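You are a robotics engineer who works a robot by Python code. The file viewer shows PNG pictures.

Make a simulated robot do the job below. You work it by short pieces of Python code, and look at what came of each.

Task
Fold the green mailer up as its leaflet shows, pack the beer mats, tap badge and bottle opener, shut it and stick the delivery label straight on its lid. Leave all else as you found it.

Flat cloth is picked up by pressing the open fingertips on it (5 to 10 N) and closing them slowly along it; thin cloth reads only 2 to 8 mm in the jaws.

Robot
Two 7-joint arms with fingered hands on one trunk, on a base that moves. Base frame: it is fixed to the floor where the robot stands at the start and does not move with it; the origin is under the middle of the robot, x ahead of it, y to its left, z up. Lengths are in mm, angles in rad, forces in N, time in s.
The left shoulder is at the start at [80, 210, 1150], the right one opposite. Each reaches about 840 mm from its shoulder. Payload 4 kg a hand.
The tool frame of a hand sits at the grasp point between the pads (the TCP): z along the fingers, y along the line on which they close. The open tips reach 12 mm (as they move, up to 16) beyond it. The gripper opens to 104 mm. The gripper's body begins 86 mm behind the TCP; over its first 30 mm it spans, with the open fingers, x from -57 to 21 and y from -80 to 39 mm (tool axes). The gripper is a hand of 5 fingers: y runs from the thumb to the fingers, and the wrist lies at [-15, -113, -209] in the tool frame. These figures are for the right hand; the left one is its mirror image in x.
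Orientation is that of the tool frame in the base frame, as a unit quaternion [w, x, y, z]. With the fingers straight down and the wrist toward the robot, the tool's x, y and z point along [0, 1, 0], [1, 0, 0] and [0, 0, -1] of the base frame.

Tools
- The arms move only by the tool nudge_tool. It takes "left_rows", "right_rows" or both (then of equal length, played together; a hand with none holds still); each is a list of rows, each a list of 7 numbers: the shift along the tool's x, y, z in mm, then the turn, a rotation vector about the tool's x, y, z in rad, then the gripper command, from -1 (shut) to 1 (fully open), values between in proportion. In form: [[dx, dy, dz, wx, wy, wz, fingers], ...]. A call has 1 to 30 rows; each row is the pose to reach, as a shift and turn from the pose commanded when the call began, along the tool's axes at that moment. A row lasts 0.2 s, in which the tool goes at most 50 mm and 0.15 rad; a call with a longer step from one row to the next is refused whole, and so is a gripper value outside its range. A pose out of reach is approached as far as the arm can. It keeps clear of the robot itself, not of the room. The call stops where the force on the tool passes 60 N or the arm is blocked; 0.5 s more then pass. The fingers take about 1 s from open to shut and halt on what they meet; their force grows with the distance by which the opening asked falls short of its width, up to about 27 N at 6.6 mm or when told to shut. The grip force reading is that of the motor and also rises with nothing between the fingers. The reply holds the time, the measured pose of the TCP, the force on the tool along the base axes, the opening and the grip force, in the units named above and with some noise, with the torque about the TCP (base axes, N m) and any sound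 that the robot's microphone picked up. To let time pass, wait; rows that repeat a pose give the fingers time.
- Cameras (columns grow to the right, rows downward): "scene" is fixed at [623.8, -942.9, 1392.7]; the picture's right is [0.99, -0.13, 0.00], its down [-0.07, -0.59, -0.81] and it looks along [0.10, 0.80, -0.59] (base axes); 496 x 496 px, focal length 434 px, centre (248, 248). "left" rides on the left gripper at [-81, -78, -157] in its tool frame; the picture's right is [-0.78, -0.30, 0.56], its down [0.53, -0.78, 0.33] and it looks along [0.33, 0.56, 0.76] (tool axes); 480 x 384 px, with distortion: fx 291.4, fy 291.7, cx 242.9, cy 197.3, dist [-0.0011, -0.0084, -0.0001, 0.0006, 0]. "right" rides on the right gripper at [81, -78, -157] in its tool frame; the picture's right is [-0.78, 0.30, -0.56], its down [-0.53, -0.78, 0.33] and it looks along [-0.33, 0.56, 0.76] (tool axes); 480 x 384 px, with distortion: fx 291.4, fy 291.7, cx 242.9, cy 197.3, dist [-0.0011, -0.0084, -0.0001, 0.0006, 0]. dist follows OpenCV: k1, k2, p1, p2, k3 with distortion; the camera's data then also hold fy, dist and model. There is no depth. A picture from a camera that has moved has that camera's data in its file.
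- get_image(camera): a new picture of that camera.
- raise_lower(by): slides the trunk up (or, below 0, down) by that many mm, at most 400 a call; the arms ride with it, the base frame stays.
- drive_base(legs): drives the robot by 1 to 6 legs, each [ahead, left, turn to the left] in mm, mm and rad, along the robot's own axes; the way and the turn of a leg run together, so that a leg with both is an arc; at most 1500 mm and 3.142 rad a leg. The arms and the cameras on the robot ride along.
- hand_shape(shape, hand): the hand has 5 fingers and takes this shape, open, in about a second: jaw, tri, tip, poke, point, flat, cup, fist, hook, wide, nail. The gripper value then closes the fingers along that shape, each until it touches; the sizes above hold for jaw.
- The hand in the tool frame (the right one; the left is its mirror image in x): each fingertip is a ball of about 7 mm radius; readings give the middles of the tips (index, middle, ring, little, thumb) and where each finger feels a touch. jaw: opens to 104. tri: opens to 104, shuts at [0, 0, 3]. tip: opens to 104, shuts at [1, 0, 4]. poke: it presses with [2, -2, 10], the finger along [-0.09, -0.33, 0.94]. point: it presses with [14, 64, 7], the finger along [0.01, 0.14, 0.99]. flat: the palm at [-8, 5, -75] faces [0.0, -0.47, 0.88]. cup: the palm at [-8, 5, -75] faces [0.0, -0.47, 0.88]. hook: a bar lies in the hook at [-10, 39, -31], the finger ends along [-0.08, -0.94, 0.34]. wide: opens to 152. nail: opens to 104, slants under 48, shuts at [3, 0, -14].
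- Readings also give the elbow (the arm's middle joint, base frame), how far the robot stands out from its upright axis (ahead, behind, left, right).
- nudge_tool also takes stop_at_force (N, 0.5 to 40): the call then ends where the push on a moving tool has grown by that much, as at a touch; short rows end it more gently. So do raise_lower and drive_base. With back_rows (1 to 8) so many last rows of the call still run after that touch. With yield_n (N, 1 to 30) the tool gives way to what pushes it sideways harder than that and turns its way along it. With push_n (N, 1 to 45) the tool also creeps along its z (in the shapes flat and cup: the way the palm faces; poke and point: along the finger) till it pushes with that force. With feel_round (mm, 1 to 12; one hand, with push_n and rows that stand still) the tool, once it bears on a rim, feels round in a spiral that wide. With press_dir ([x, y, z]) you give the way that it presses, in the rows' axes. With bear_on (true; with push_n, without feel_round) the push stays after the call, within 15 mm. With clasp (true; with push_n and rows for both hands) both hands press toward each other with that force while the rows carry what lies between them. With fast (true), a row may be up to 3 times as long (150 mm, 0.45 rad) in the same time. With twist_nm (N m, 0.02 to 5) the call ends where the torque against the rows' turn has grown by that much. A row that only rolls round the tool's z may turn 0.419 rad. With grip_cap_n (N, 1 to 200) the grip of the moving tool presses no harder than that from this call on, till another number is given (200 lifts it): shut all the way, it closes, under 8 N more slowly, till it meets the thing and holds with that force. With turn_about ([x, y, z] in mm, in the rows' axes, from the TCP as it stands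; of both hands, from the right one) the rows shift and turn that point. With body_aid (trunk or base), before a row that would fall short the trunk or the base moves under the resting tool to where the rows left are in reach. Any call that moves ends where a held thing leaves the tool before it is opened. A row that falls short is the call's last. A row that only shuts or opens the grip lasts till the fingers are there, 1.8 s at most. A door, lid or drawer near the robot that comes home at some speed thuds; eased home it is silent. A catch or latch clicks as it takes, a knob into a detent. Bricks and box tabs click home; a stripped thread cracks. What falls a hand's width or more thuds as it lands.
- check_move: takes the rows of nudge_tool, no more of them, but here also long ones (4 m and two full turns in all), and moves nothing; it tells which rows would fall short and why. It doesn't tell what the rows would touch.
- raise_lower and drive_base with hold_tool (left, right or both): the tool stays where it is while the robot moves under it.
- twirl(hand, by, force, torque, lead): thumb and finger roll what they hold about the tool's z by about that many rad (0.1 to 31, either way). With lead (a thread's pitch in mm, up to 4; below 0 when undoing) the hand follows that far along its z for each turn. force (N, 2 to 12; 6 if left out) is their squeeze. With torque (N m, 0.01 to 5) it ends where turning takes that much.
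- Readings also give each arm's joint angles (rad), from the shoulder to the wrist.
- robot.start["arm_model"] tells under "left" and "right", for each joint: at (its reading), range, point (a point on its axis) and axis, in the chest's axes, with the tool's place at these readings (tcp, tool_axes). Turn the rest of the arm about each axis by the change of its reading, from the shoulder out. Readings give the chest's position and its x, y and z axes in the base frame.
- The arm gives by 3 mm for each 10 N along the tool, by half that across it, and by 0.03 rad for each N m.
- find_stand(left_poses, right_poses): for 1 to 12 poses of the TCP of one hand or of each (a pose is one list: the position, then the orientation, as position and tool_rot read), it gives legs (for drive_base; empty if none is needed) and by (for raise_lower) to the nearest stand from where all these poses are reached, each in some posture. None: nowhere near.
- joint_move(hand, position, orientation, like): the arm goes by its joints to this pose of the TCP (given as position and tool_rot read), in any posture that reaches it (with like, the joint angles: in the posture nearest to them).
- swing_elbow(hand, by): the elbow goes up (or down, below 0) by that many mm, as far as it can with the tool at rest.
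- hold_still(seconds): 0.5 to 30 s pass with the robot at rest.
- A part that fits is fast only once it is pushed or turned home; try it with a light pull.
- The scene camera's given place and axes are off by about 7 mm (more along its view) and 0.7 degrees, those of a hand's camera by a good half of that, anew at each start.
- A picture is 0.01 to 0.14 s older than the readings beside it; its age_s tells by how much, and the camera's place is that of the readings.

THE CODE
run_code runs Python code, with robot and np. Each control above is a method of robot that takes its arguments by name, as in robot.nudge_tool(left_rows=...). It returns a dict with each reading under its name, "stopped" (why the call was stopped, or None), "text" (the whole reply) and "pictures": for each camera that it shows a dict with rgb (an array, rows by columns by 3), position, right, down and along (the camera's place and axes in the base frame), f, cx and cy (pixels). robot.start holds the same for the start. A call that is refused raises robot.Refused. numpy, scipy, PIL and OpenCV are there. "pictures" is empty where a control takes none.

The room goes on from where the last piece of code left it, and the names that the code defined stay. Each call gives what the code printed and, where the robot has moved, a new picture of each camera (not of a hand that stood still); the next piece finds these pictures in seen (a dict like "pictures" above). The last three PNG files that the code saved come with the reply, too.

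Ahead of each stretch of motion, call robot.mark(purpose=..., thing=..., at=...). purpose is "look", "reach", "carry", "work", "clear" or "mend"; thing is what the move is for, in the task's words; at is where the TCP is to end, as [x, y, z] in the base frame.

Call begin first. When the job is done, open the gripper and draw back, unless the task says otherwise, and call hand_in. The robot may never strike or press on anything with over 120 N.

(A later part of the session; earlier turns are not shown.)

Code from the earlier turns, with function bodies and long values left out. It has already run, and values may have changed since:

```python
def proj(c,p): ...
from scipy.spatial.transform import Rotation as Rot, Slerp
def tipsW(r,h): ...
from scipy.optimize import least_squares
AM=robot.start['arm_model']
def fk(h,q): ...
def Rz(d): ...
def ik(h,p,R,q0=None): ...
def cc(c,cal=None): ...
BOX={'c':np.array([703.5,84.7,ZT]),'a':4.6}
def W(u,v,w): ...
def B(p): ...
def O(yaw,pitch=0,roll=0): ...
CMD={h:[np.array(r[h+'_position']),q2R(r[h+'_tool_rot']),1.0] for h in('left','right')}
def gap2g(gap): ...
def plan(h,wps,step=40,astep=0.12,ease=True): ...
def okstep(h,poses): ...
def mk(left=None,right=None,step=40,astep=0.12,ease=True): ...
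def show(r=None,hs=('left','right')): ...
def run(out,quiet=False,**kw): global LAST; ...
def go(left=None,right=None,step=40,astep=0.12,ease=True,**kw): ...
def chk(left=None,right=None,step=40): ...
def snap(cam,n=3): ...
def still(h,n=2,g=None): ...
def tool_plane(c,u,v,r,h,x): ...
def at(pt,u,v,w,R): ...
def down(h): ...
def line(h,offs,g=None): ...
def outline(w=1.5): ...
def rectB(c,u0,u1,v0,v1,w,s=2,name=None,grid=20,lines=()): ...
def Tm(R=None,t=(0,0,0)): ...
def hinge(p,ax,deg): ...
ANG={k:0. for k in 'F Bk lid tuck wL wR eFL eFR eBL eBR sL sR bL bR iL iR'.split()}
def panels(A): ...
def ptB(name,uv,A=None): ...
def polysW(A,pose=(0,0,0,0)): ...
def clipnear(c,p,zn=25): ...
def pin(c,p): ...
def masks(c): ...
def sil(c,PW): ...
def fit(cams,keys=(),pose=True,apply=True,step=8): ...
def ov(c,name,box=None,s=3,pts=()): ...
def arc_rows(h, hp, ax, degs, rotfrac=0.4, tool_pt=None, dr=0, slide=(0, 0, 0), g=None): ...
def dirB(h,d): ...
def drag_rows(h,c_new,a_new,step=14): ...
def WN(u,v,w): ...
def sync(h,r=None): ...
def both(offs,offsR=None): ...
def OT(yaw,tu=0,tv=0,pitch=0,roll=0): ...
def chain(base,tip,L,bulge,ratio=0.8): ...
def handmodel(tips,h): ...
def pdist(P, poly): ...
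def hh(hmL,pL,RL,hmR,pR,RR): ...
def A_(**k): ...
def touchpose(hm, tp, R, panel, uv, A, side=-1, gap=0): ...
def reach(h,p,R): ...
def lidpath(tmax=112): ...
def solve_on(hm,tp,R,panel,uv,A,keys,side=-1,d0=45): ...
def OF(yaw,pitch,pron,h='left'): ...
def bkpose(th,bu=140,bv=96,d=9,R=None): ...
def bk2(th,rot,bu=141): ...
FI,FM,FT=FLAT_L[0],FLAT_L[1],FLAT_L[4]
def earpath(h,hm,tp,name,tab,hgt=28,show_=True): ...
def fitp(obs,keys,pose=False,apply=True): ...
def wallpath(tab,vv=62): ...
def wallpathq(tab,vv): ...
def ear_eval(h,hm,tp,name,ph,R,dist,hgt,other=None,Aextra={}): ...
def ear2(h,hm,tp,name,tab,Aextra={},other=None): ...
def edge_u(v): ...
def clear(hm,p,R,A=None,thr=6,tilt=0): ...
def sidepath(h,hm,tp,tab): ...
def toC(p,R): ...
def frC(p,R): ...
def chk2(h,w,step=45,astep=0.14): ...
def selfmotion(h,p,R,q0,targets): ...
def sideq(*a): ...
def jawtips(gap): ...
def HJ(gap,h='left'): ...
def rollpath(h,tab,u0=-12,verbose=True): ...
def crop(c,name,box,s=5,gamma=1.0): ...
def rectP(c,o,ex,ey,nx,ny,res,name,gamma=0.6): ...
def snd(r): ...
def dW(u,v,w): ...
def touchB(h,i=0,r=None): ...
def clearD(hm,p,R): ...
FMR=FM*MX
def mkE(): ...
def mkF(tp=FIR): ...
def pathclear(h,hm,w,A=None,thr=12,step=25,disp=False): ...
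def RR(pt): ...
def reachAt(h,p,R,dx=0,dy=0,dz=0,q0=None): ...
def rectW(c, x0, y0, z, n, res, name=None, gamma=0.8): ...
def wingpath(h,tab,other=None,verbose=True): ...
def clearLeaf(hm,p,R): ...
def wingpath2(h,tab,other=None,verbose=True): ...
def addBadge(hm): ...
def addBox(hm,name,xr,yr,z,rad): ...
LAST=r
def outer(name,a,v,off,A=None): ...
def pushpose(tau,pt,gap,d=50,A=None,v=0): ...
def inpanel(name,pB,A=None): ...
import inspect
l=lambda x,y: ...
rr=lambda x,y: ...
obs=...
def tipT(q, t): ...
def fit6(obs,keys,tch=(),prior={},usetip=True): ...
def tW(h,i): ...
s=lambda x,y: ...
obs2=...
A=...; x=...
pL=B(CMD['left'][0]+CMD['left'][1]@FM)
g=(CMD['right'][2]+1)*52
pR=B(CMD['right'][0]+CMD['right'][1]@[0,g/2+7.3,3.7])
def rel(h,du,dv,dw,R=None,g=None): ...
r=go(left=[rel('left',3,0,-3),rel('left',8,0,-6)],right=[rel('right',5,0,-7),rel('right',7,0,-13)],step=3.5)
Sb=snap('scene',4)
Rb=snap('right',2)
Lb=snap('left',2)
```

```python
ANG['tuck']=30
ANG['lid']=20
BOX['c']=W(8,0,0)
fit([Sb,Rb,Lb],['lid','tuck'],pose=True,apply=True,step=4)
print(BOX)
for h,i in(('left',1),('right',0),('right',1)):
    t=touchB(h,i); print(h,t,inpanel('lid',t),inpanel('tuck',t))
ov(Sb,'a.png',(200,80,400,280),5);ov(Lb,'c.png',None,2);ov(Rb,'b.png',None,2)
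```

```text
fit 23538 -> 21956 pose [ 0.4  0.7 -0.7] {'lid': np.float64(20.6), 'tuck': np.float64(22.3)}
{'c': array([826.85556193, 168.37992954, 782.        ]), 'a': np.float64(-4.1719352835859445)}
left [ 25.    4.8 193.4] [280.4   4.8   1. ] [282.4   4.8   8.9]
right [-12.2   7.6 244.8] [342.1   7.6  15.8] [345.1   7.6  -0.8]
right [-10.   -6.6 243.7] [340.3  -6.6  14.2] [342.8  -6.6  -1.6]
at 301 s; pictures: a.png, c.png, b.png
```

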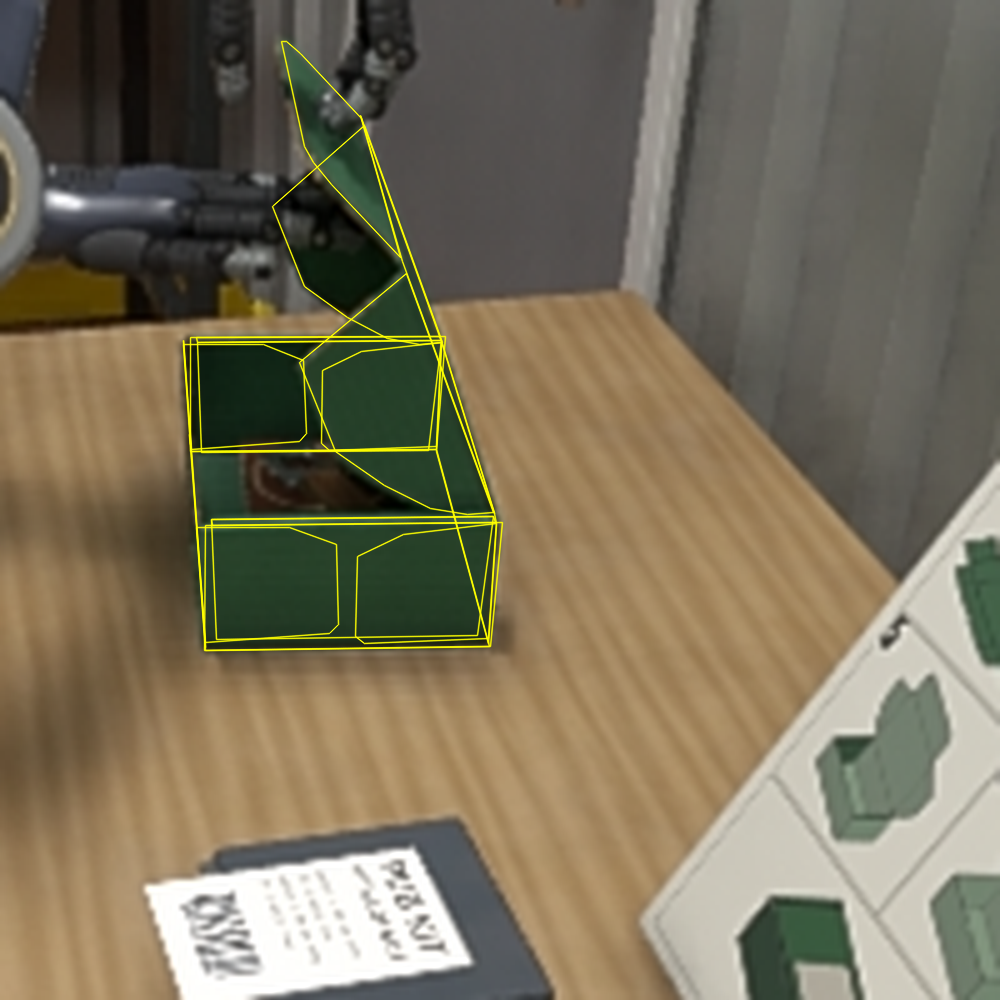

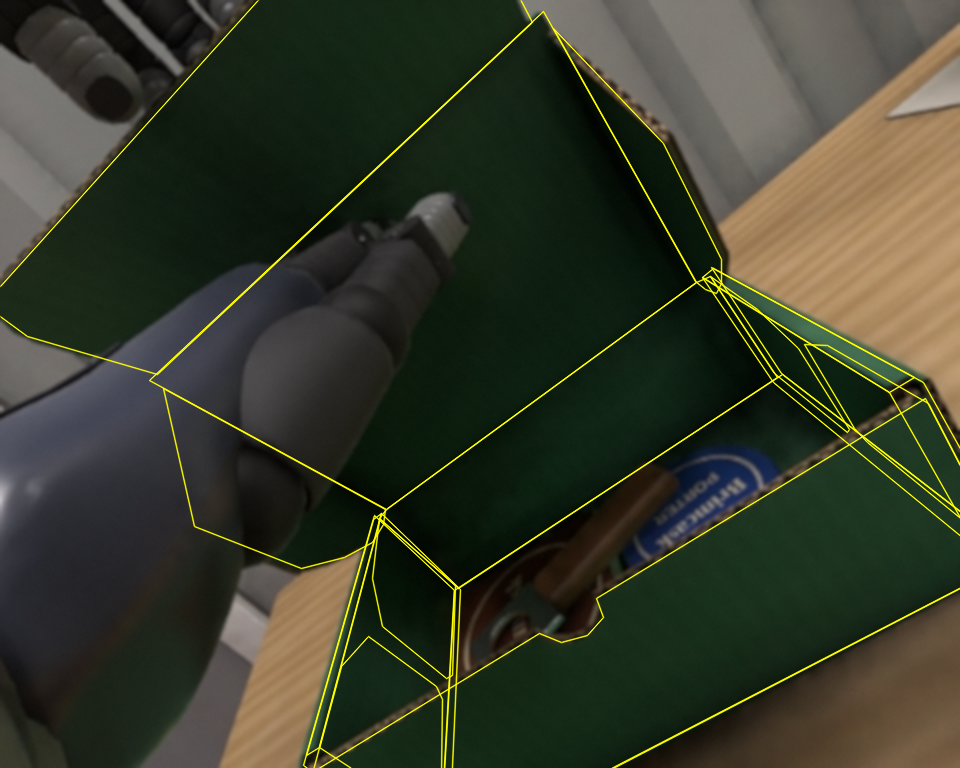

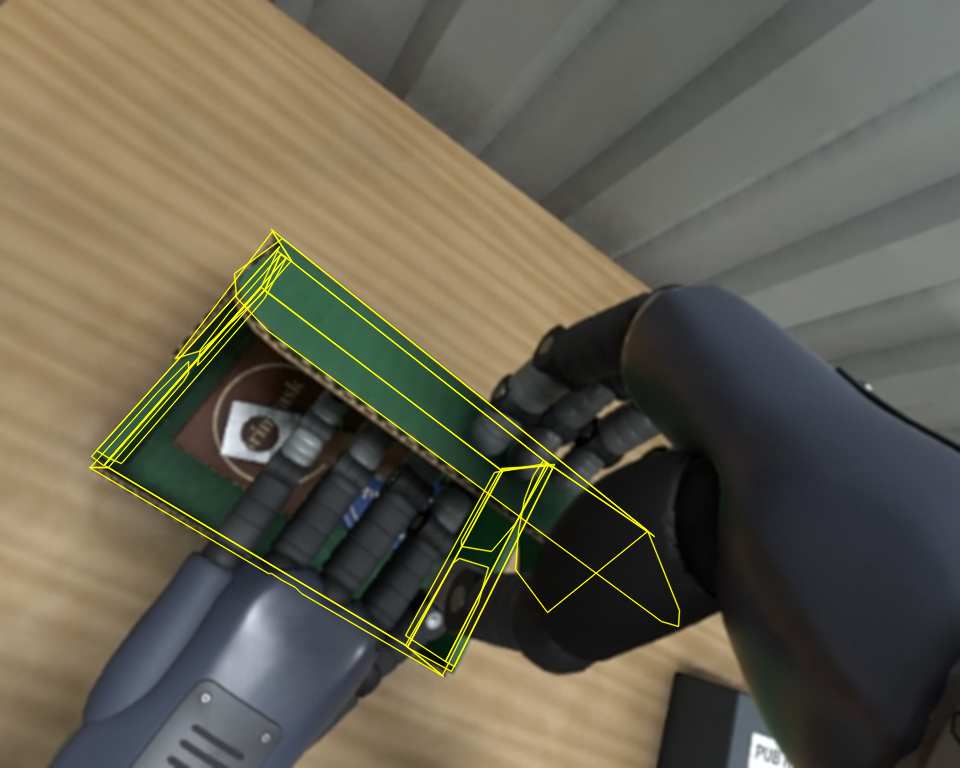

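```python
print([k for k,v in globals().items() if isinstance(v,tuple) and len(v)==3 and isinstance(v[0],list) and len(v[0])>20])
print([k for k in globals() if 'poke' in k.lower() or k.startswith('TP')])
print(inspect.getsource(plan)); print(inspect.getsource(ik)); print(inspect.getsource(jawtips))
def pinchpose(th,tau,pt,d=52,v=0,yaw=0):
    A=dict(ANG);A['lid']=th-(A['Bk']-90);A['tuck']=tau;R=O(yaw,pt);q=ptB('tuck',(301.5+d,v),A);return at([0,0,3.5],*q,R),R,A
for th,tau,pt in[(8,8,30),(5,40,50),(5,70,65),(5,100,80),(0,100,75)]:
    p,R,A=pinchpose(th,tau,pt); print(th,tau,pt,np.round(B(p)),reachAt('right',p,R),clear(HJ(3,'right'),p,R,A,thr=15))
```

```text
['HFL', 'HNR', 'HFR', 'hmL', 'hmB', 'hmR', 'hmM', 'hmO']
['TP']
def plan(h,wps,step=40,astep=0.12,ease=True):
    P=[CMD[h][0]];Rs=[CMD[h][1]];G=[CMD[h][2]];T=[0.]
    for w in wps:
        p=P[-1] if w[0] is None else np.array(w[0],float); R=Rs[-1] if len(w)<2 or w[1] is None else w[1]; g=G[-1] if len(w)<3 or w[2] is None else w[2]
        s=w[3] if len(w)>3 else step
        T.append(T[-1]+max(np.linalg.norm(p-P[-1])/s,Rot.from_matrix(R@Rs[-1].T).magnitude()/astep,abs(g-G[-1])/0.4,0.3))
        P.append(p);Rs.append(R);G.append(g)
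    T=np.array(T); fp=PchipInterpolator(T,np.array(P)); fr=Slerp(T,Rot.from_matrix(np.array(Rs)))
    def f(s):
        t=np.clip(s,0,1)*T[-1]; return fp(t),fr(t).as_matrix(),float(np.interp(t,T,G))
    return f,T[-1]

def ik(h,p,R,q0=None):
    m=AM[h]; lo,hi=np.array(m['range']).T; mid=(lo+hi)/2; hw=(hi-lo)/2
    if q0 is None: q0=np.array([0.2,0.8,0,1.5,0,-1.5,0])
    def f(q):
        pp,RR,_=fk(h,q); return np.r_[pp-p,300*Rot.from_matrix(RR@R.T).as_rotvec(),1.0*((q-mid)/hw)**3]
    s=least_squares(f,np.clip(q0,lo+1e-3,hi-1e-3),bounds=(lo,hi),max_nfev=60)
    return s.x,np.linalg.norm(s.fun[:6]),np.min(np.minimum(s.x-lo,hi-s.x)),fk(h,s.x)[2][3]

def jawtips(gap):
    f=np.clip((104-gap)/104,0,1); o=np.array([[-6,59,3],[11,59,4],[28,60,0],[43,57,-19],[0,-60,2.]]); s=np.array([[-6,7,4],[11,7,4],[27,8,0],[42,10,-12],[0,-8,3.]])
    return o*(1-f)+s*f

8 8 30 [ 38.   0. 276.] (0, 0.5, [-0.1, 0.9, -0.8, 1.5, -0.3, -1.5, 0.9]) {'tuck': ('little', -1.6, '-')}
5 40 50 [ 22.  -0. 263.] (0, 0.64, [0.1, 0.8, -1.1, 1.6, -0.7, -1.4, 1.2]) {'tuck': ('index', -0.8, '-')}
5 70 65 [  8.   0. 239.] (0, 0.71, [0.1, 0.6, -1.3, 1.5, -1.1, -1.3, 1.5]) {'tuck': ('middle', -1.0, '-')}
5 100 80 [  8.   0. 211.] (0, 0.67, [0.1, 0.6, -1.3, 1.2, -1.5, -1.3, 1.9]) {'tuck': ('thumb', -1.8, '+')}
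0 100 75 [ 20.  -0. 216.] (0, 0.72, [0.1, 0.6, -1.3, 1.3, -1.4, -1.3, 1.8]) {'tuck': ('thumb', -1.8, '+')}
at 301 s; pictures: none, as the robot has not moved
```

```python
def fing(u,w,pt,gap,v=0): 
    R=O(0,pt); return (at([0,gap/2+7.3,3.7],u,v,w,R),R,gap2g(gap))
w=[fing(18,262,0,40),fing(50,272,15,44),fing(76,282,28,48)]
print(chk2('right',w))
robot.mark(purpose='mend',thing='tuck flap of the green mailer',at=w[-1][0].tolist())
r=go(right=w,step=14,astep=0.1)
Sb=snap('scene',4);Rb=snap('right',2);Lb=snap('left',2)
ANG['lid']=6;ANG['tuck']=8
fit([Sb,Rb,Lb],['lid','tuck'],pose=True,apply=True,step=6)
ov(Sb,'a.png',(200,70,400,270),5);ov(Lb,'c.png',None,2);ov(Rb,'b.png',None,2)
```

```text
(7, 'every row is in reach')
t 303.7 stopped None {}
  left box [-59.2  -0.4 116. ] err [-2.   2.4 -1.1] 0.008 F [-0.5  1.   0. ] gap 0.0 gf 0.1 elb [276. 264. 905.]
     tips [[3.6, -19.1, 191.5], [17.7, 3.2, 187.2], [9.3, 25.2, 185.6], [-11.8, 49.2, 189.1], [-42.6, -43.2, 186.5]]
  right box [ 47.1  -0.7 269.2] err [ 0.4 -0.7 -1.4] 0.004 F [ 0.7 -0.5 -0.7] gap 46.8 gf 0.1 elb [ 582.  -72. 1021.]
     tips [[76.5, 5.6, 280.1], [75.3, -11.3, 279.3], [74.1, -27.5, 284.2], [71.4, -43.3, 294.5], [21.1, -1.4, 252.6]]
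   right joints allow a turn about the tool's z of: [1.92, -2.967]
fit 24781 -> 24103 pose [ 1.4 -1.4 -0.1] {'lid': np.float64(6.0), 'tuck': np.float64(7.4)}
at 304 s; pictures: scene, right, a.png, c.png, b.png
```

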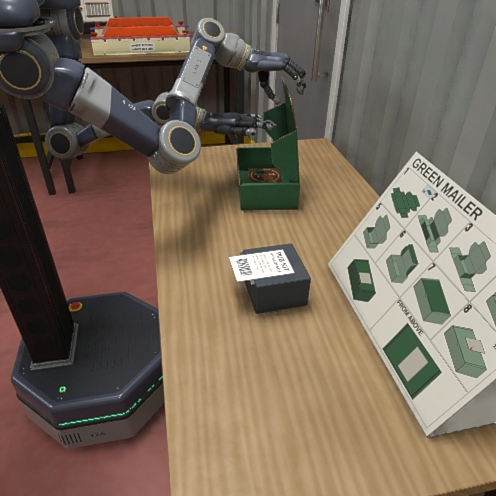

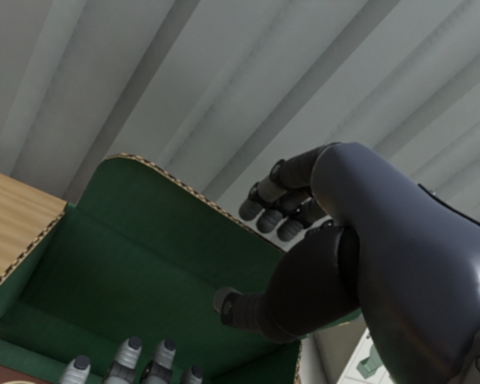

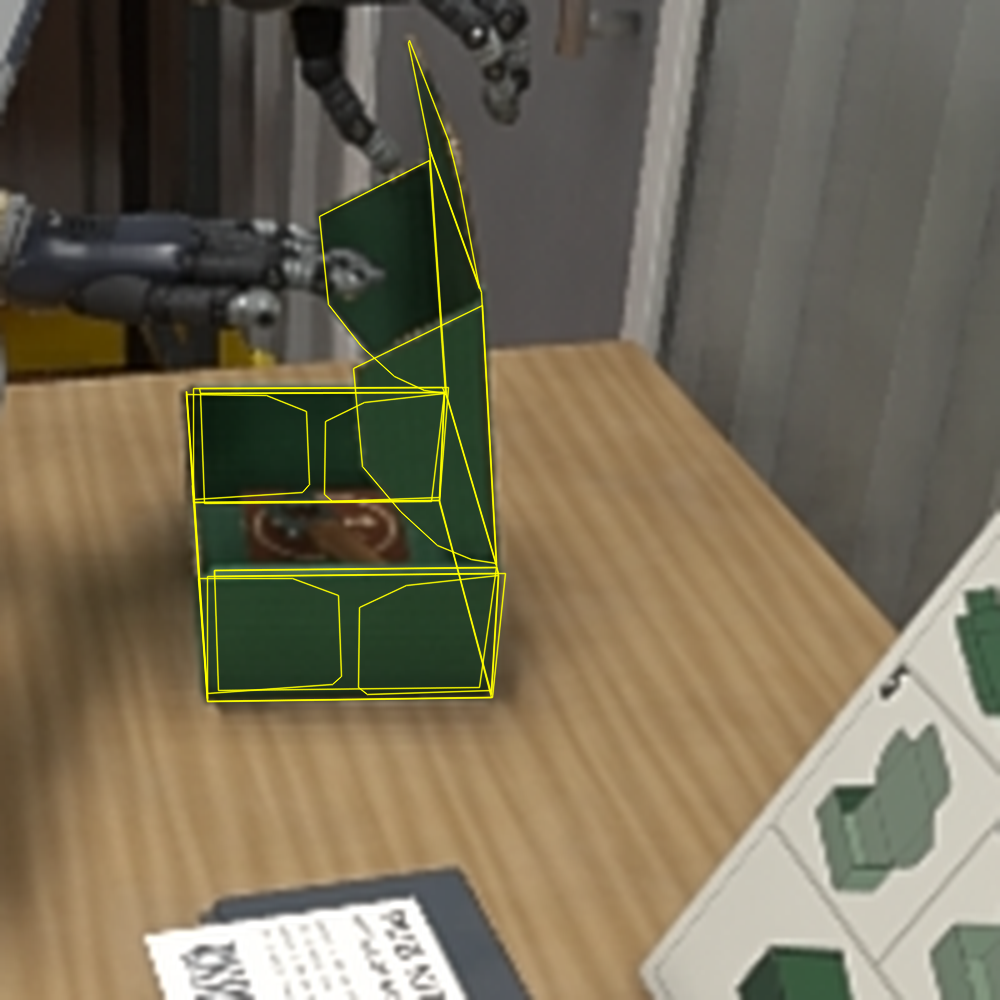

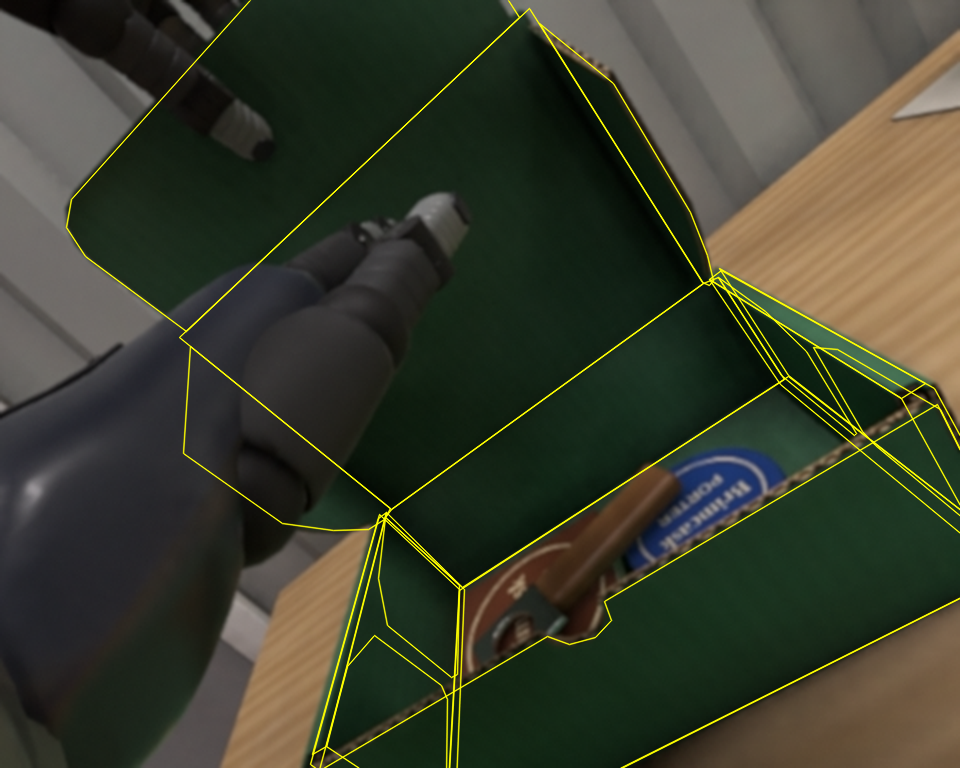

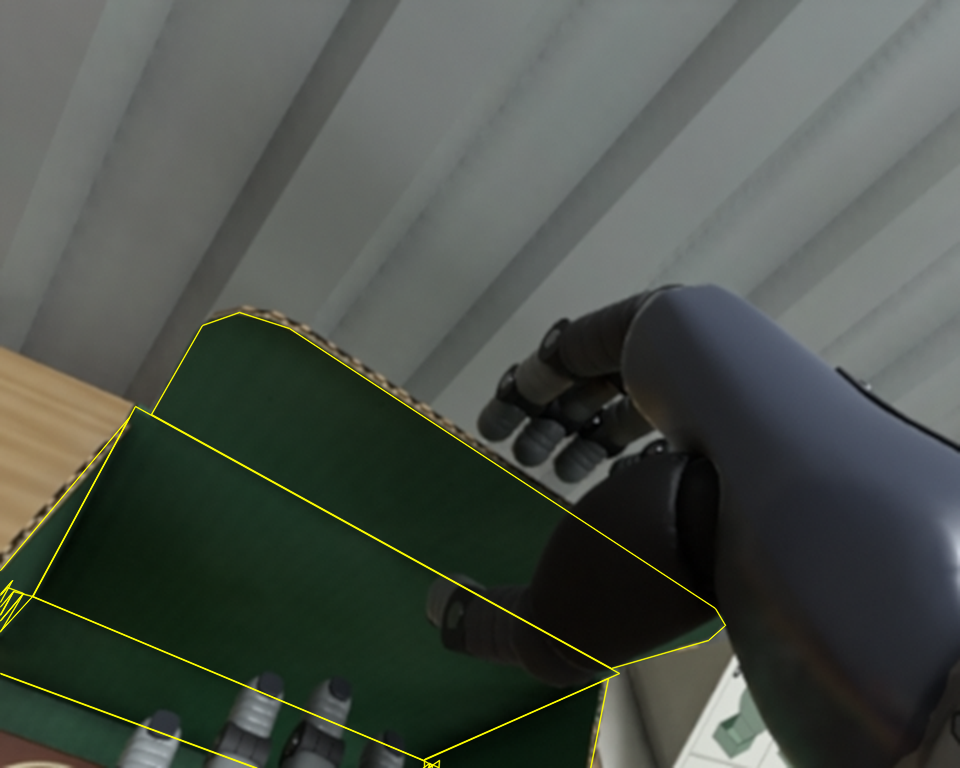

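```python
robot.mark(purpose='reach',thing='left wall of the green mailer, to hold it',at=W(-35,117,84).tolist())
LAST=robot.hand_shape(shape='poke',hand='left'); sync('left'); sync('right')
print(LAST['left_fingertips'],CMD['left'][2],LAST['left_finger_gap'])
HPL=handmodel(np.array(LAST['left_fingertips']),'left'); TPL=np.array(LAST['left_fingertips'][0])
print(HPL[1].min(0),HPL[1].max(0))
for yaw,pt in[(-30,25),(-45,30),(-60,30),(-75,30),(-60,36)]:
    R=O(yaw,pt); p=at(TPL,-35,117,84,R)
    out=[]
    for th in(8,30,45,60,75,85):
        A=dict(ANG);A['lid']=th-1.7;A['tuck']=98; c=clear(HPL,p,R,A,thr=10); out.append({k:v[:2] for k,v in c.items() if k in('wL','lid','tuck')})
    pr,Rr,_=pinchpose(5,100,80,48)
    print(yaw,pt,reachAt('left',p,R),hh(HPL,p,R,HJ(3,'right'),pr,Rr),out)
```

```text
[[-2.5, -3.6, 2.1], [8.7, -4.0, -44.8], [24.3, -7.0, -52.0], [38.4, -7.3, -56.2], [-14.9, 3.0, -37.2]] 1.0 0.0
[ -81. -155. -265.] [45.         38.71158802  2.1       ]
-30 25 (0, 1.03, [0.8, 0.5, -1.0, 1.5, 1.0, -0.9, -0.7]) ('cam', 'cam', 15) [{'wL': ('middleP', 2.1)}, {'tuck': ('palm', 7.3), 'wL': ('indexP', -10.7)}, {'lid': ('middleP', 6.4), 'tuck': ('indexP', 2.3), 'wL': ('indexP', -10.2)}, {'lid': ('indexP', -10.1), 'tuck': ('thumbM', -0.3), 'wL': ('indexM', -10.5)}, {'lid': ('indexM', -8.5), 'tuck': ('thumbM', -1.2), 'wL': ('indexM', -8.9)}, {'lid': ('index', -0.8), 'tuck': ('thumbM', 8.7), 'wL': ('index', -0.8)}]
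-45 30 (98, 0.0, [1.9, -0.2, -1.6, 1.7, 0.9, -1.2, -1.3]) ('cam', 'cam', 48) [{'wL': ('middleP', 4.9)}, {'wL': ('indexP', -9.7)}, {'lid': ('middleP', 7.2), 'tuck': ('indexP', 6.8), 'wL': ('indexP', -10.2)}, {'lid': ('indexP', -7.9), 'tuck': ('indexP', 7.6), 'wL': ('indexP', -10.7)}, {'lid': ('indexM', -9.6), 'tuck': ('thumb', 8.9), 'wL': ('indexM', -9.4)}, {'lid': ('index', -0.9), 'wL': ('index', -0.9)}]
-60 30 (0, 0.9, [0.8, 0.8, -1.1, 1.1, 1.8, -1.1, -1.4]) ('cam', 'cam', 81) [{'wL': ('ringP', 3.3)}, {'wL': ('middleP', -11.2)}, {'lid': ('middleP', 7.1), 'tuck': ('indexP', 9.3), 'wL': ('middleP', -10.7)}, {'lid': ('indexP', -6.7), 'wL': ('indexP', -10.2)}, {'lid': ('indexM', -9.8), 'wL': ('indexM', -8.8)}, {'lid': ('index', -1.3), 'wL': ('index', -1.3)}]
-75 30 (0, 0.6, [0.6, 0.9, -0.9, 0.8, 1.9, -1.4, -1.6]) ('palm', 'cam', 91) [{'wL': ('ringP', -2.8)}, {'wL': ('middleM', -9.3)}, {'lid': ('ringP', 3.0), 'wL': ('indexP', -9.7)}, {'lid': ('middleM', -7.2), 'wL': ('indexP', -10.3)}, {'lid': ('indexM', -9.1), 'wL': ('index', -8.4)}, {'lid': ('index', -1.5), 'wL': ('index', -1.5)}]
-60 36 (0, 0.79, [0.8, 0.8, -1.2, 1.0, 2.1, -1.1, -1.5]) ('palm', 'cam', 84) [{'wL': ('ringP', 9.1)}, {'wL': ('indexP', -8.0)}, {'lid': ('middleP', 9.5), 'wL': ('indexM', -9.9)}, {'lid': ('indexP', -4.5), 'wL': ('indexM', -10.1)}, {'lid': ('indexM', -9.1), 'wL': ('indexM', -9.3)}, {'lid': ('index', -0.6), 'wL': ('index', -0.6)}]
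at 305 s; pictures: scene
```

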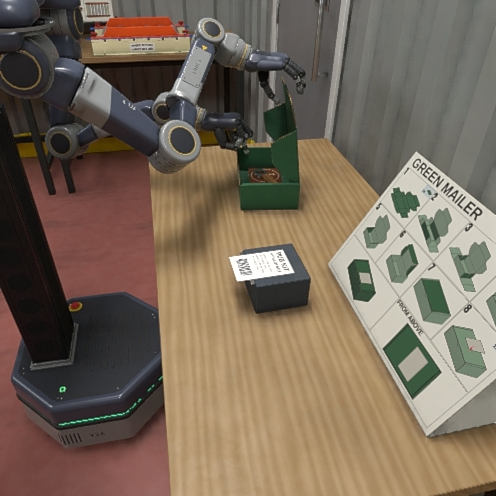

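```python
tips=np.array(LAST['left_fingertips']); tips[0]=[-2,0,3.3]; HPL=handmodel(tips,'left'); TPL=tips[0].copy()
keep=np.array([np.linalg.norm(c-TPL)>16 for c in HPL[1]]); HP2=([n for n,k in zip(HPL[0],keep) if k],HPL[1][keep],HPL[2][keep])
ax=np.array([0.09,-0.26,0.96]); res=[]
pr,Rr,_=pinchpose(5,100,80,48); hr=HJ(3,'right')
AS=[]
for th in(8,30,45,55,65,75,85):
    A=dict(ANG);A['lid']=th-1.7;A['tuck']=98;AS.append(A)
for yaw in(10,0,-15,-30,-45,-60,-75):
  for pt in(10,20,30,40,50):
    for ro in(0,-10,-20,-30):
        R=O(yaw,pt,ro); p=at(TPL,-42,117.5,84,R); d=Rz(BOX['a']).T@R@ax; sl=np.degrees(np.arccos(-d[2]))
        if sl>32: continue
        m=min([v[1] for A in AS for k,v in clear(HP2,p,R,A,thr=30).items() if k in('wL','lid','tuck')])
        if m>1: res.append((round(sl),yaw,pt,ro,m,hh(HPL,p,R,hr,pr,Rr)[2],np.round(d,2).tolist(),reachAt('left',p,R,q0=np.array([0.8,0.6,-1,1.4,1,-1,-0.8]))))
for x in sorted(res)[:14]: print(x)
```

```text
at 305 s; pictures: none, as the robot has not moved
```

```python
res=[]
for yaw in(10,0,-15,-30,-45,-60,-75):
  for pt in(10,20,30,40,50):
    for ro in(0,-10,-20,-30,-40):
        R=O(yaw,pt,ro); p=at(TPL,-42,117.5,84,R); d=Rz(BOX['a']).T@R@ax; sl=np.degrees(np.arccos(-d[2]))
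        if sl>42: continue
        m=min([(v[1],v[0],k,round(A['lid'])) for A in AS for k,v in clear(HP2,p,R,A,thr=30).items() if k in('wL','lid','tuck')])
        res.append((round(sl),yaw,pt,ro,m,hh(HPL,p,R,hr,pr,Rr)[2],np.round(d,2).tolist()))
for lim in(20,25,30,36,42):
    print(lim)
    for x in sorted([x for x in res if x[0]<=lim],key=lambda x:-x[4][0])[:4]: print('  ',x)
print(np.round(HPL[1][:13]))
```

```text
20
   (20, -15, 30, -20, (-1.9, 'indexM', 'wL', 43), 36, [0.17, -0.3, -0.94])
   (15, -15, 20, -20, (-2.7, 'indexM', 'wL', 43), 41, [0.01, -0.25, -0.97])
   (15, -15, 10, -20, (-3.4, 'indexM', 'wL', 43), 51, [-0.15, -0.21, -0.96])
   (16, -15, 30, -10, (-4.0, 'indexM', 'wL', 43), 17, [0.23, -0.14, -0.96])
25
   (24, -15, 20, -30, (-0.7, 'indexM', 'wL', 43), 58, [-0.05, -0.4, -0.91])
   (25, -15, 10, -30, (-1.4, 'indexM', 'wL', 43), 60, [-0.2, -0.36, -0.91])
   (20, -15, 30, -20, (-1.9, 'indexM', 'wL', 43), 36, [0.17, -0.3, -0.94])
   (24, 0, 20, -30, (-2.1, 'thumbM', 'lid', 73), 39, [0.06, -0.4, -0.91])
30
   (27, 0, 30, -30, (0.9, 'thumb', 'lid', 73), 29, [0.21, -0.4, -0.89])
   (27, -15, 30, -30, (0.1, 'indexM', 'wL', 43), 58, [0.1, -0.44, -0.89])
   (24, -15, 20, -30, (-0.7, 'indexM', 'wL', 43), 58, [-0.05, -0.4, -0.91])
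   (28, -15, 40, -20, (-1.0, 'indexM', 'wL', 43), 40, [0.32, -0.34, -0.88])
36
   (35, 0, 30, -40, (4.7, 'indexM', 'wL', 43), 50, [0.17, -0.55, -0.82])
   (33, 0, 20, -40, (3.6, 'thumbM', 'lid', 73), 53, [0.03, -0.55, -0.83])
   (34, 0, 10, -40, (3.1, 'thumbM', 'lid', 73), 56, [-0.12, -0.55, -0.83])
   (33, 0, 40, -30, (2.7, 'indexM', 'wL', 43), 31, [0.36, -0.4, -0.84])
42
   (39, 10, 40, -40, (4.7, 'thumbM', 'tuck', 63), 32, [0.4, -0.49, -0.77])
   (35, 0, 30, -40, (4.7, 'indexM', 'wL', 43), 50, [0.17, -0.55, -0.82])
   (39, 0, 40, -40, (4.7, 'indexM', 'wL', 43), 52, [0.31, -0.55, -0.77])
   (33, 0, 20, -40, (3.6, 'thumbM', 'lid', 73), 53, [0.03, -0.55, -0.83])
[[-10.  17. -82.]
 [ -9.  20. -71.]
 [ -8.  23. -59.]
 [ -7.  26. -48.]
 [ -6.  30. -37.]
 [ -6.  30. -37.]
 [ -5.  26. -28.]
 [ -5.  22. -19.]
 [ -4.  18.  -9.]
 [ -4.  18.  -9.]
 [ -3.  12.  -5.]
 [ -3.   6.  -1.]
 [ -2.  -0.   3.]]
at 305 s; pictures: none, as the robot has not moved
```

```python
RH=O(-15,25,-22)
w=[(at(TPL,-58,70,118,O(-13,29,-13)),O(-13,29,-13)),(at(TPL,-43,119,96,RH),RH)]
print(pathclear('left',HPL,w),chk2('left',w))
robot.mark(purpose='reach',thing='left wall of the green mailer, to hold it',at=at(TPL,-42,119,84,RH).tolist())
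r=go(left=w,step=30,quiet=True); show(r,('left',)); print(r['left_fingertips'][0])
Lb=snap('left',2);Sb=snap('scene',3)
ov(Lb,'c.png',None,2,pts=[W(-42,119,77)])
```

```text
(7, {'sL': ('index', 11.8, 6), 'bL': ('index', 11.2, 6)}) (5, 'left hand would fall short: row 3, 4, 5 (row 3: joint 1 at its end (1 is at the shoulder); short by 16.0 mm and 0.07 rad; another posture of the arm reaches the last pose')
t 306.6 stopped None {}
  left box [-60.1  55.5 121.4] err [0. 0. 0.] 0.0 F [0.3 0.2 0.2] gap 0.0 gf 0.0 elb [335. 195. 932.]
     tips [[-57.5, 53.2, 119.8], [-81.8, 76.6, 157.2], [-84.2, 94.9, 161.7], [-85.9, 108.4, 164.3], [-83.5, 61.0, 155.5]]
   left hand out of reach, approached as far as the arm can: row 3 (row 3: joint 1 at its end (1 is at the shoulder); short by 6.0 mm and 0.035 rad) | left joints allow a turn about the tool's z of: [0.0, -0.873]
[-1.2, 1.8, 3.2]
at 307 s; pictures: scene, left, c.png
```

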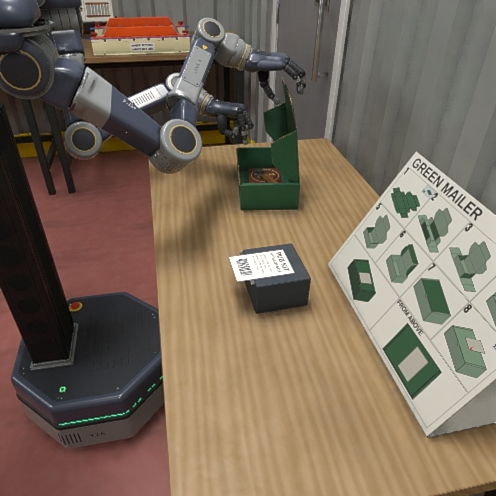

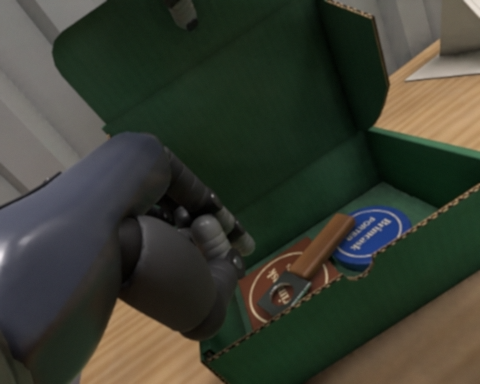

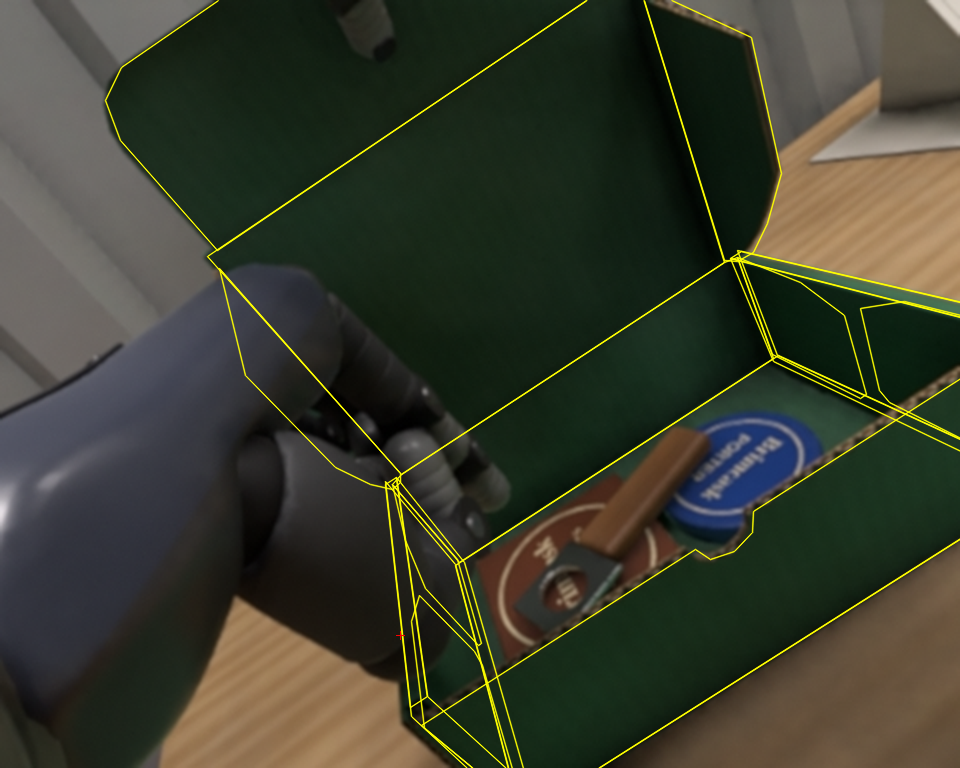

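```python
print(LAST['left_joint angles'],LAST['left_elbow'],AM['left']['range'])
def family(h,p,R,q0,j=0,vals=()):
    Cx=np.array(LAST['chest axes']); c=np.array(LAST['chest position']); pp0=Cx@(p-c); R0=Cx@R; q=np.array(q0,float); lo,hi=np.array(AM[h]['range']).T
    for v in vals:
        def f(x):
            pp,RR,_=fk(h,x); return np.r_[pp-pp0,300*Rot.from_matrix(RR@R0.T).as_rotvec(),50*(x[j]-v)]
        s=least_squares(f,np.clip(q,lo+1e-3,hi-1e-3),bounds=(lo,hi)); q=s.x
        print(round(v,2),np.round(q,2),round(np.linalg.norm(s.fun[:6]),1),np.round(Cx.T@fk(h,q)[2][3]+c))
family('left',CMD['left'][0],CMD['left'][1],LAST['left_joint angles'],0,np.arange(1.86,0.2,-0.2))
print('target');family('left',at(TPL,-42,119,84,RH),RH,[0.8,0.6,-1,1.4,1,-1,-0.8],0,np.arange(0.4,1.9,0.2))
```

```text
[1.847, -0.489, -1.602, 1.827, 0.445, -1.054, -0.859] [334.9, 194.8, 932.3] [[-1.8675, 1.8675], [-1.15192, 2.16421], [-2.56563, 2.56563], [0.03491, 2.56563], [-2.86234, 2.86234], [-2.00713, 2.00713], [-3.00197, 3.00197]]
1.86 [ 1.86 -0.48 -1.63  1.82  0.44 -1.05 -0.84] 0.0 [336. 199. 931.]
1.66 [ 1.82 -0.51 -1.57  1.83  0.43 -1.05 -0.88] 3.7 [334. 188. 937.]
1.46 [ 1.78 -0.47 -1.57  1.84  0.45 -1.01 -0.84] 8.0 [325. 199. 930.]
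1.26 [ 1.72 -0.39 -1.57  1.85  0.47 -0.95 -0.77] 13.6 [312. 218. 921.]
1.06 [ 1.06  0.4  -1.43  1.82  0.43 -0.67  0.14] 0.0 [335. 447. 921.]
0.86 [ 0.86  0.21 -1.09  1.82  0.48 -0.75 -0.13] 0.0 [323. 389. 903.]
0.66 [ 0.66  0.16 -0.84  1.82  0.49 -0.79 -0.21] 0.0 [320. 369. 899.]
0.46 [ 0.46  0.13 -0.61  1.82  0.5  -0.8  -0.26] 0.0 [319. 356. 898.]
0.26 [ 0.26  0.12 -0.39  1.82  0.5  -0.82 -0.29] 0.0 [319. 347. 898.]
target
0.4 [ 0.4   0.33 -0.25  1.47  1.01 -1.09 -0.66] 0.0 [372. 375. 908.]
0.6 [ 0.6   0.35 -0.51  1.47  1.07 -1.03 -0.62] 0.0 [367. 397. 910.]
0.8 [ 0.8   0.41 -0.8   1.47  1.15 -0.94 -0.57] 0.0 [362. 427. 917.]
1.0 [ 1.    0.55 -1.17  1.47  1.29 -0.79 -0.49] 0.0 [360. 477. 939.]
1.2 [ 1.1   0.84 -1.57  1.47  1.56 -0.5  -0.42] 1.3 [372. 548. 997.]
1.4 [ 1.11  0.83 -1.57  1.48  1.55 -0.5  -0.43] 3.7 [369. 547. 995.]
1.6 [ 1.12  0.82 -1.57  1.49  1.54 -0.5  -0.43] 6.1 [365. 546. 993.]
1.8 [ 1.13  0.81 -1.57  1.5   1.53 -0.51 -0.43] 8.6 [362. 545. 990.]
at 307 s; pictures: none, as the robot has not moved
```

```python
Cx=np.array(LAST['chest axes']); cch=np.array(LAST['chest position'])
def fkW(h,q):
    p,R,J=fk(h,q); return Cx.T@p+cch,Cx.T@R,[Cx.T@j+cch for j in J]
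def ikW(h,p,R,q0,j=0,v=None):
    lo,hi=np.array(AM[h]['range']).T; pp0=Cx@(p-cch); R0=Cx@R
    def f(x):
        pp,RR,_=fk(h,x); return np.r_[pp-pp0,300*Rot.from_matrix(RR@R0.T).as_rotvec(),5*(x[j]-v)]
    return least_squares(f,np.clip(q0,lo+1e-3,hi-1e-3),bounds=(lo,hi)).x
q0=np.array(LAST['left_joint angles']); pT=at(TPL,-48,122,108,RH)
for j1 in(0.6,0.8,1.0,1.08):
    q1=ikW('left',pT,RH,np.array([0.8,0.41,-0.8,1.47,1.15,-0.94,-0.57]),0,j1); print(np.round(q1,2))
    for t in np.linspace(0,1,7):
        p,R,J=fkW('left',q0*(1-t)+q1*t); print('   ',np.round(B(p)),clear(HPL,p,R,thr=20),hh(HPL,p,R,HJ(47,'right'),*CMD['right'][:2])[2])
```

```text
[ 0.6   0.36 -0.49  1.54  1.05 -1.09 -0.56]
    [-63.  57. 121.] {} 98
    [-102.   49.   58.] {'F': ('indexM', -2.8, '-')} 154
    [-130.   63.   18.] {'F': ('middleP', 7.2, '-'), 'eFL': ('littleP', 10.4, '+'), 'sL': ('littleP', 15.1, '+'), 'bL': ('littleP', 19.3, '+'), 'iL': ('littleP', 17.9, '+'), 'table': ('index', 10.4)} 199
    [-138.   90.    3.] {'F': ('middleP', 13.8, '-'), 'eFL': ('ringP', 16.3, '-'), 'sL': ('ringP', 18.8, '+'), 'table': ('index', -4.7)} 222
    [-123.  116.   14.] {'F': ('middleP', 5.7, '-'), 'eFL': ('middleP', 5.6, '-'), 'sL': ('middleP', 6.1, '-'), 'bL': ('middleP', 15.4, '+'), 'iL': ('middleP', 14.6, '+'), 'table': ('index', 6.1)} 214
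    [-90. 130.  50.] {'F': ('index', 1.7, '+'), 'eFL': ('indexM', 0.3, '-'), 'sL': ('indexM', -2.7, '-'), 'bL': ('indexM', -0.3, '+'), 'iL': ('indexM', 6.0, '+')} 180
    [-48. 125. 110.] {} 130
[ 0.8   0.42 -0.77  1.54  1.12 -1.01 -0.51]
    [-63.  57. 121.] {} 98
    [-95.  49.  66.] {'F': ('index', -4.5, '-')} 145
    [-119.   60.   31.] {'F': ('middleP', -2.1, '-'), 'eFL': ('littleP', 3.5, '+'), 'sL': ('littleP', 8.1, '+'), 'bL': ('littleP', 8.7, '-'), 'iL': ('littleP', 8.7, '-')} 185
    [-126.   83.   16.] {'F': ('middleP', 3.0, '-'), 'eFL': ('ringP', 5.6, '+'), 'sL': ('ringP', 9.7, '+'), 'bL': ('middleP', 19.0, '+'), 'iL': ('ringP', 12.9, '+'), 'table': ('index', 8.0)} 206
    [-114.  107.   24.] {'F': ('middleP', -4.9, '-'), 'eFL': ('middleP', -5.3, '-'), 'sL': ('middleP', -4.1, '-'), 'bL': ('middleP', 1.2, '+'), 'iL': ('middleP', 3.7, '+'), 'table': ('index', 16.1)} 206
    [-86. 124.  56.] {'F': ('index', -3.9, '-'), 'eFL': ('indexM', -5.8, '-'), 'sL': ('indexM', -8.8, '-'), 'bL': ('indexM', -5.0, '+'), 'iL': ('indexM', -0.6, '+')} 176
    [-48. 125. 110.] {} 130
[ 1.    0.55 -1.11  1.54  1.24 -0.86 -0.43]
    [-63.  57. 121.] {} 98
    [-88.  49.  75.] {'F': ('index', -4.4, '-')} 137
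    [-107.   57.   44.] {'F': ('ringM', -0.7, '-'), 'eFL': ('littleM', 8.2, '+'), 'sL': ('littleM', 10.7, '+'), 'bL': ('littleP', 9.1, '-'), 'iL': ('littleM', 9.4, '-')} 170
    [-113.   77.   30.] {'F': ('ringP', -7.1, '-'), 'eFL': ('ringP', -1.0, '+'), 'sL': ('littleP', 1.1, '-'), 'bL': ('ringP', 2.9, '+'), 'iL': ('ringP', 2.2, '-')} 190
    [-105.  100.   36.] {'F': ('middleM', -9.2, '-'), 'eFL': ('middleM', -7.2, '+'), 'sL': ('middleM', -3.2, '+'), 'bL': ('middleP', -4.0, '-'), 'iL': ('middleP', -2.5, '+')} 192
    [-81. 118.  63.] {'F': ('index', -8.2, '+'), 'eFL': ('index', -8.8, '+'), 'sL': ('index', -5.8, '+'), 'bL': ('indexM', -7.7, '-'), 'iL': ('index', -5.4, '+')} 172
    [-48. 125. 110.] {} 130
[ 1.08  0.67 -1.31  1.54  1.34 -0.73 -0.38]
    [-63.  57. 121.] {} 98
    [-85.  48.  80.] {'F': ('index', -5.5, '-')} 132
    [-102.   56.   51.] {'F': ('indexM', -2.5, '-'), 'eFL': ('littleM', 11.6, '+'), 'sL': ('littleM', 14.2, '+'), 'bL': ('littleM', 12.2, '-'), 'iL': ('littleM', 12.3, '-')} 163
    [-108.   73.   38.] {'F': ('ringP', -5.5, '+'), 'eFL': ('littleM', 0.2, '-'), 'sL': ('littleP', 0.8, '-'), 'bL': ('ringP', 1.0, '-'), 'iL': ('ringP', 0.8, '-')} 181
    [-100.   96.   43.] {'F': ('indexM', -5.6, '-'), 'eFL': ('middleM', -2.4, '+'), 'sL': ('ringM', -1.6, '-'), 'bL': ('middleM', -1.4, '-'), 'iL': ('middleM', -0.9, '+')} 185
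    [-79. 115.  66.] {'F': ('index', -6.0, '+'), 'eFL': ('index', -5.4, '+'), 'sL': ('index', -2.8, '+'), 'bL': ('index', -9.3, '-'), 'iL': ('index', -8.1, '+')} 171
    [-48. 125. 110.] {} 130
at 307 s; pictures: none, as the robot has not moved
```

```python
sync('left')
for ub in(-70,-80,-90,-100,-115,-130):
  for vb in(90,130):
    Rm=O(-15,28,-18)
    w=[(at(TPL,ub,vb,120,Rm),Rm),(at(TPL,-43,119,96,RH),RH)]
    print(ub,vb,chk2('left',w,step=20))
for ub in(-60,-70,-80,-90,-100):
    p=CMD['left'][0]+dW(ub+60,0,0); qs=[ikW('left',p,CMD['left'][1],np.array([1.0,0.2,-1.1,1.9,.45,-.8,-.2]),0,0.0)]
    print(ub,np.round(qs[0],2),np.round(fkW('left',qs[0])[2][3]))
print(LAST['text'])
```

```text
-70 90 (6, 'left hand would fall short: row 1, 2, 3, 4, 5, 6 (row 1: joint 1 at its end (1 is at the shoulder); short by 10.0 mm and 0.035 rad; another posture of the arm reaches the')
-70 130 (7, 'left hand would fall short: row 1, 2, 3, 4, 5, 6, 7 (row 1: joint 1 at its end (1 is at the shoulder); short by 17.0 mm and 0.017 rad; another posture of the arm reaches ')
-80 90 (6, 'left hand would fall short: row 1, 2, 3, 4, 5, 6 (row 1: joint 1 at its end (1 is at the shoulder); short by 12.0 mm and 0.035 rad; another posture of the arm reaches the')
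-80 130 (8, 'left hand would fall short: row 1, 2, 3, 4, 5, 6, 7, 8 (row 1: joint 1 at its end (1 is at the shoulder); short by 15.0 mm and 0.017 rad; another posture of the arm reach')
-90 90 (7, 'left hand would fall short: row 1, 2, 3, 4, 5, 6, 7 (row 1: joint 1 at its end (1 is at the shoulder); short by 10.0 mm and 0.035 rad; another posture of the arm reaches ')
-90 130 (8, 'left hand would fall short: row 1, 2, 3, 4, 5, 6, 7, 8 (row 1: joint 1 at its end (1 is at the shoulder); short by 16.0 mm and 0.017 rad; another posture of the arm reach')
-100 90 (8, 'left hand would fall short: row 2, 3, 4, 5, 6, 7, 8 (row 2: joint 1 at its end (1 is at the shoulder); short by 22.0 mm and 0.052 rad; another posture of the arm reaches ')
-100 130 (9, 'left hand would fall short: row 1, 2, 3, 4, 5, 6, 7, 8, 9 (row 1: joint 1 at its end (1 is at the shoulder); short by 13.0 mm and 0.017 rad; another posture of the arm re')
-115 90 (9, 'every row is in reach')
-115 130 (10, 'left hand would fall short: row 2, 3, 4, 5, 6, 7, 8, 9, 10 (row 2: joint 1 at its end (1 is at the shoulder); short by 30.0 mm and 0.035 rad; another posture of the arm r')
-130 90 (10, 'every row is in reach')
-130 130 (11, 'left hand would fall short: row 3 (row 3: joint 1 at its end (1 is at the shoulder); short by 19.0 mm and 0.017 rad; another posture of the arm reaches the last pose; wit')
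-60 [ 0.    0.11 -0.11  1.82  0.5  -0.83 -0.33] [318. 338. 897.]
-70 [ 0.    0.08 -0.11  1.85  0.5  -0.84 -0.34] [308. 337. 897.]
-80 [ 0.    0.05 -0.1   1.89  0.5  -0.84 -0.34] [298. 336. 897.]
-90 [ 0.    0.01 -0.1   1.92  0.51 -0.84 -0.35] [288. 335. 898.]
-100 [ 0.   -0.02 -0.09  1.95  0.51 -0.84 -0.36] [278. 334. 898.]
t: 306.6
left_position: [772.4, 226.7, 903.4]
left_tool_rot: [0.258, 0.778, 0.566, 0.092]
left_force: [0.3, 0.2, 0.2]
left_torque: [-0.01, 0.0, 0.0]
left_finger_gap: 0.0
left_grasp_force: 0.0
left_shape: poke
left_fingertips: [[-1.2, 1.8, 3.2], [8.8, -3.7, -45.9], [24.9, -6.5, -55.6], [36.9, -8.8, -62.1], [-6.2, -3.4, -41.1]]
left_joint angles: [1.847, -0.489, -1.602, 1.827, 0.445, -1.054, -0.859]
left_elbow: [334.9, 194.8, 932.3]
left hand out of reach, approached as far as the arm can: row 3 (row 3: joint 1 at its end (1 is at the shoulder); short by 6.0 mm and 0.035 rad)
right_position: [873.5, 164.5, 1051.3]
right_tool_rot: [0.177, 0.709, 0.662, 0.164]
right_force: [0.4, -0.1, -0.5]
right_torque: [0.02, -0.01, -0.01]
right_finger_gap: 46.8
right_grasp_force: 0.1
right_shape: jaw
right_fingertips: [[6.1, 31.1, 4.2], [-10.8, 29.6, 4.3], [-27.0, 30.8, -0.6], [-42.8, 33.1, -11.0], [-0.6, -30.8, 2.4]]
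right_joint angles: [-0.023, 0.998, -0.866, 1.478, -0.201, -1.515, 0.965]
right_elbow: [582.1, -75.0, 1025.6]
left joints allow a turn about the tool's z of: [0.0, -0.873]
trunk travel left (down, up): [-573.0, 267.0]
robot x, y, heading: [239.5, 117.0, 0.079]
stands out: [677.0, 270.0, 293.0, 284.0]
chest position: [245.2, 117.8, 1197.9]
chest axes: [[0.9967, 0.0809, -0.0026], [-0.0809, 0.9967, 0.0002], [0.0026, 0.0, 1.0]]
at 307 s; pictures: scene
```

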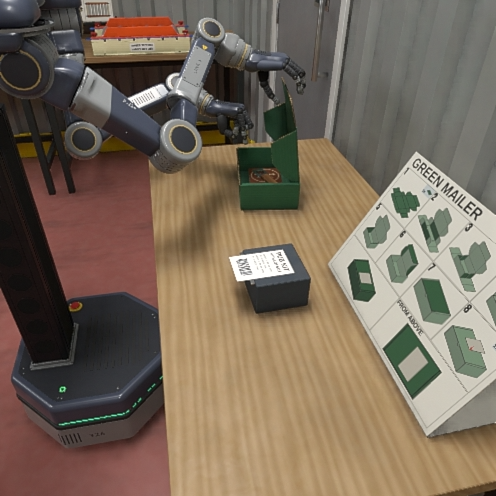

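```python
tips=np.array(LAST['left_fingertips']); HPL=handmodel(tips,'left'); TPL=tips[0].copy()
Rm=O(-15,28,-18)
w=[(at(TPL,-122,86,122,Rm),Rm),(at(TPL,-43,119,100,RH),RH)]
n,t=chk2('left',w,step=20); print(t,pathclear('left',HPL,w))
if 'every row' in t:
    r=go(left=w,step=20,astep=0.14,quiet=True); show(r,('left',)); print(r['left_fingertips'][0],r['left_joint angles'])
    Lb=snap('left',2);Sb=snap('scene',3)
    ov(Lb,'c.png',None,2,pts=[W(-42,119,77)])
```

```text
every row is in reach (8, {})
t 309.1 stopped None {}
  left box [-44.5 122.3 100.8] err [ 0.5  0.3 -0.7] 0.005 F [-0.4  0.2 -0.2] gap 0.0 gf 0.0 elb [359. 473. 938.]
     tips [[-42.5, 119.3, 99.3], [-57.2, 151.8, 134.9], [-56.0, 170.7, 136.5], [-55.0, 184.5, 136.9], [-61.5, 136.7, 136.0]]
   left joints allow a turn about the tool's z of: [2.618, -3.316]
[-1.2, 1.8, 3.2] [1.004, 0.555, -1.145, 1.515, 1.257, -0.826, -0.452]
at 309 s; pictures: scene, left, c.png
```

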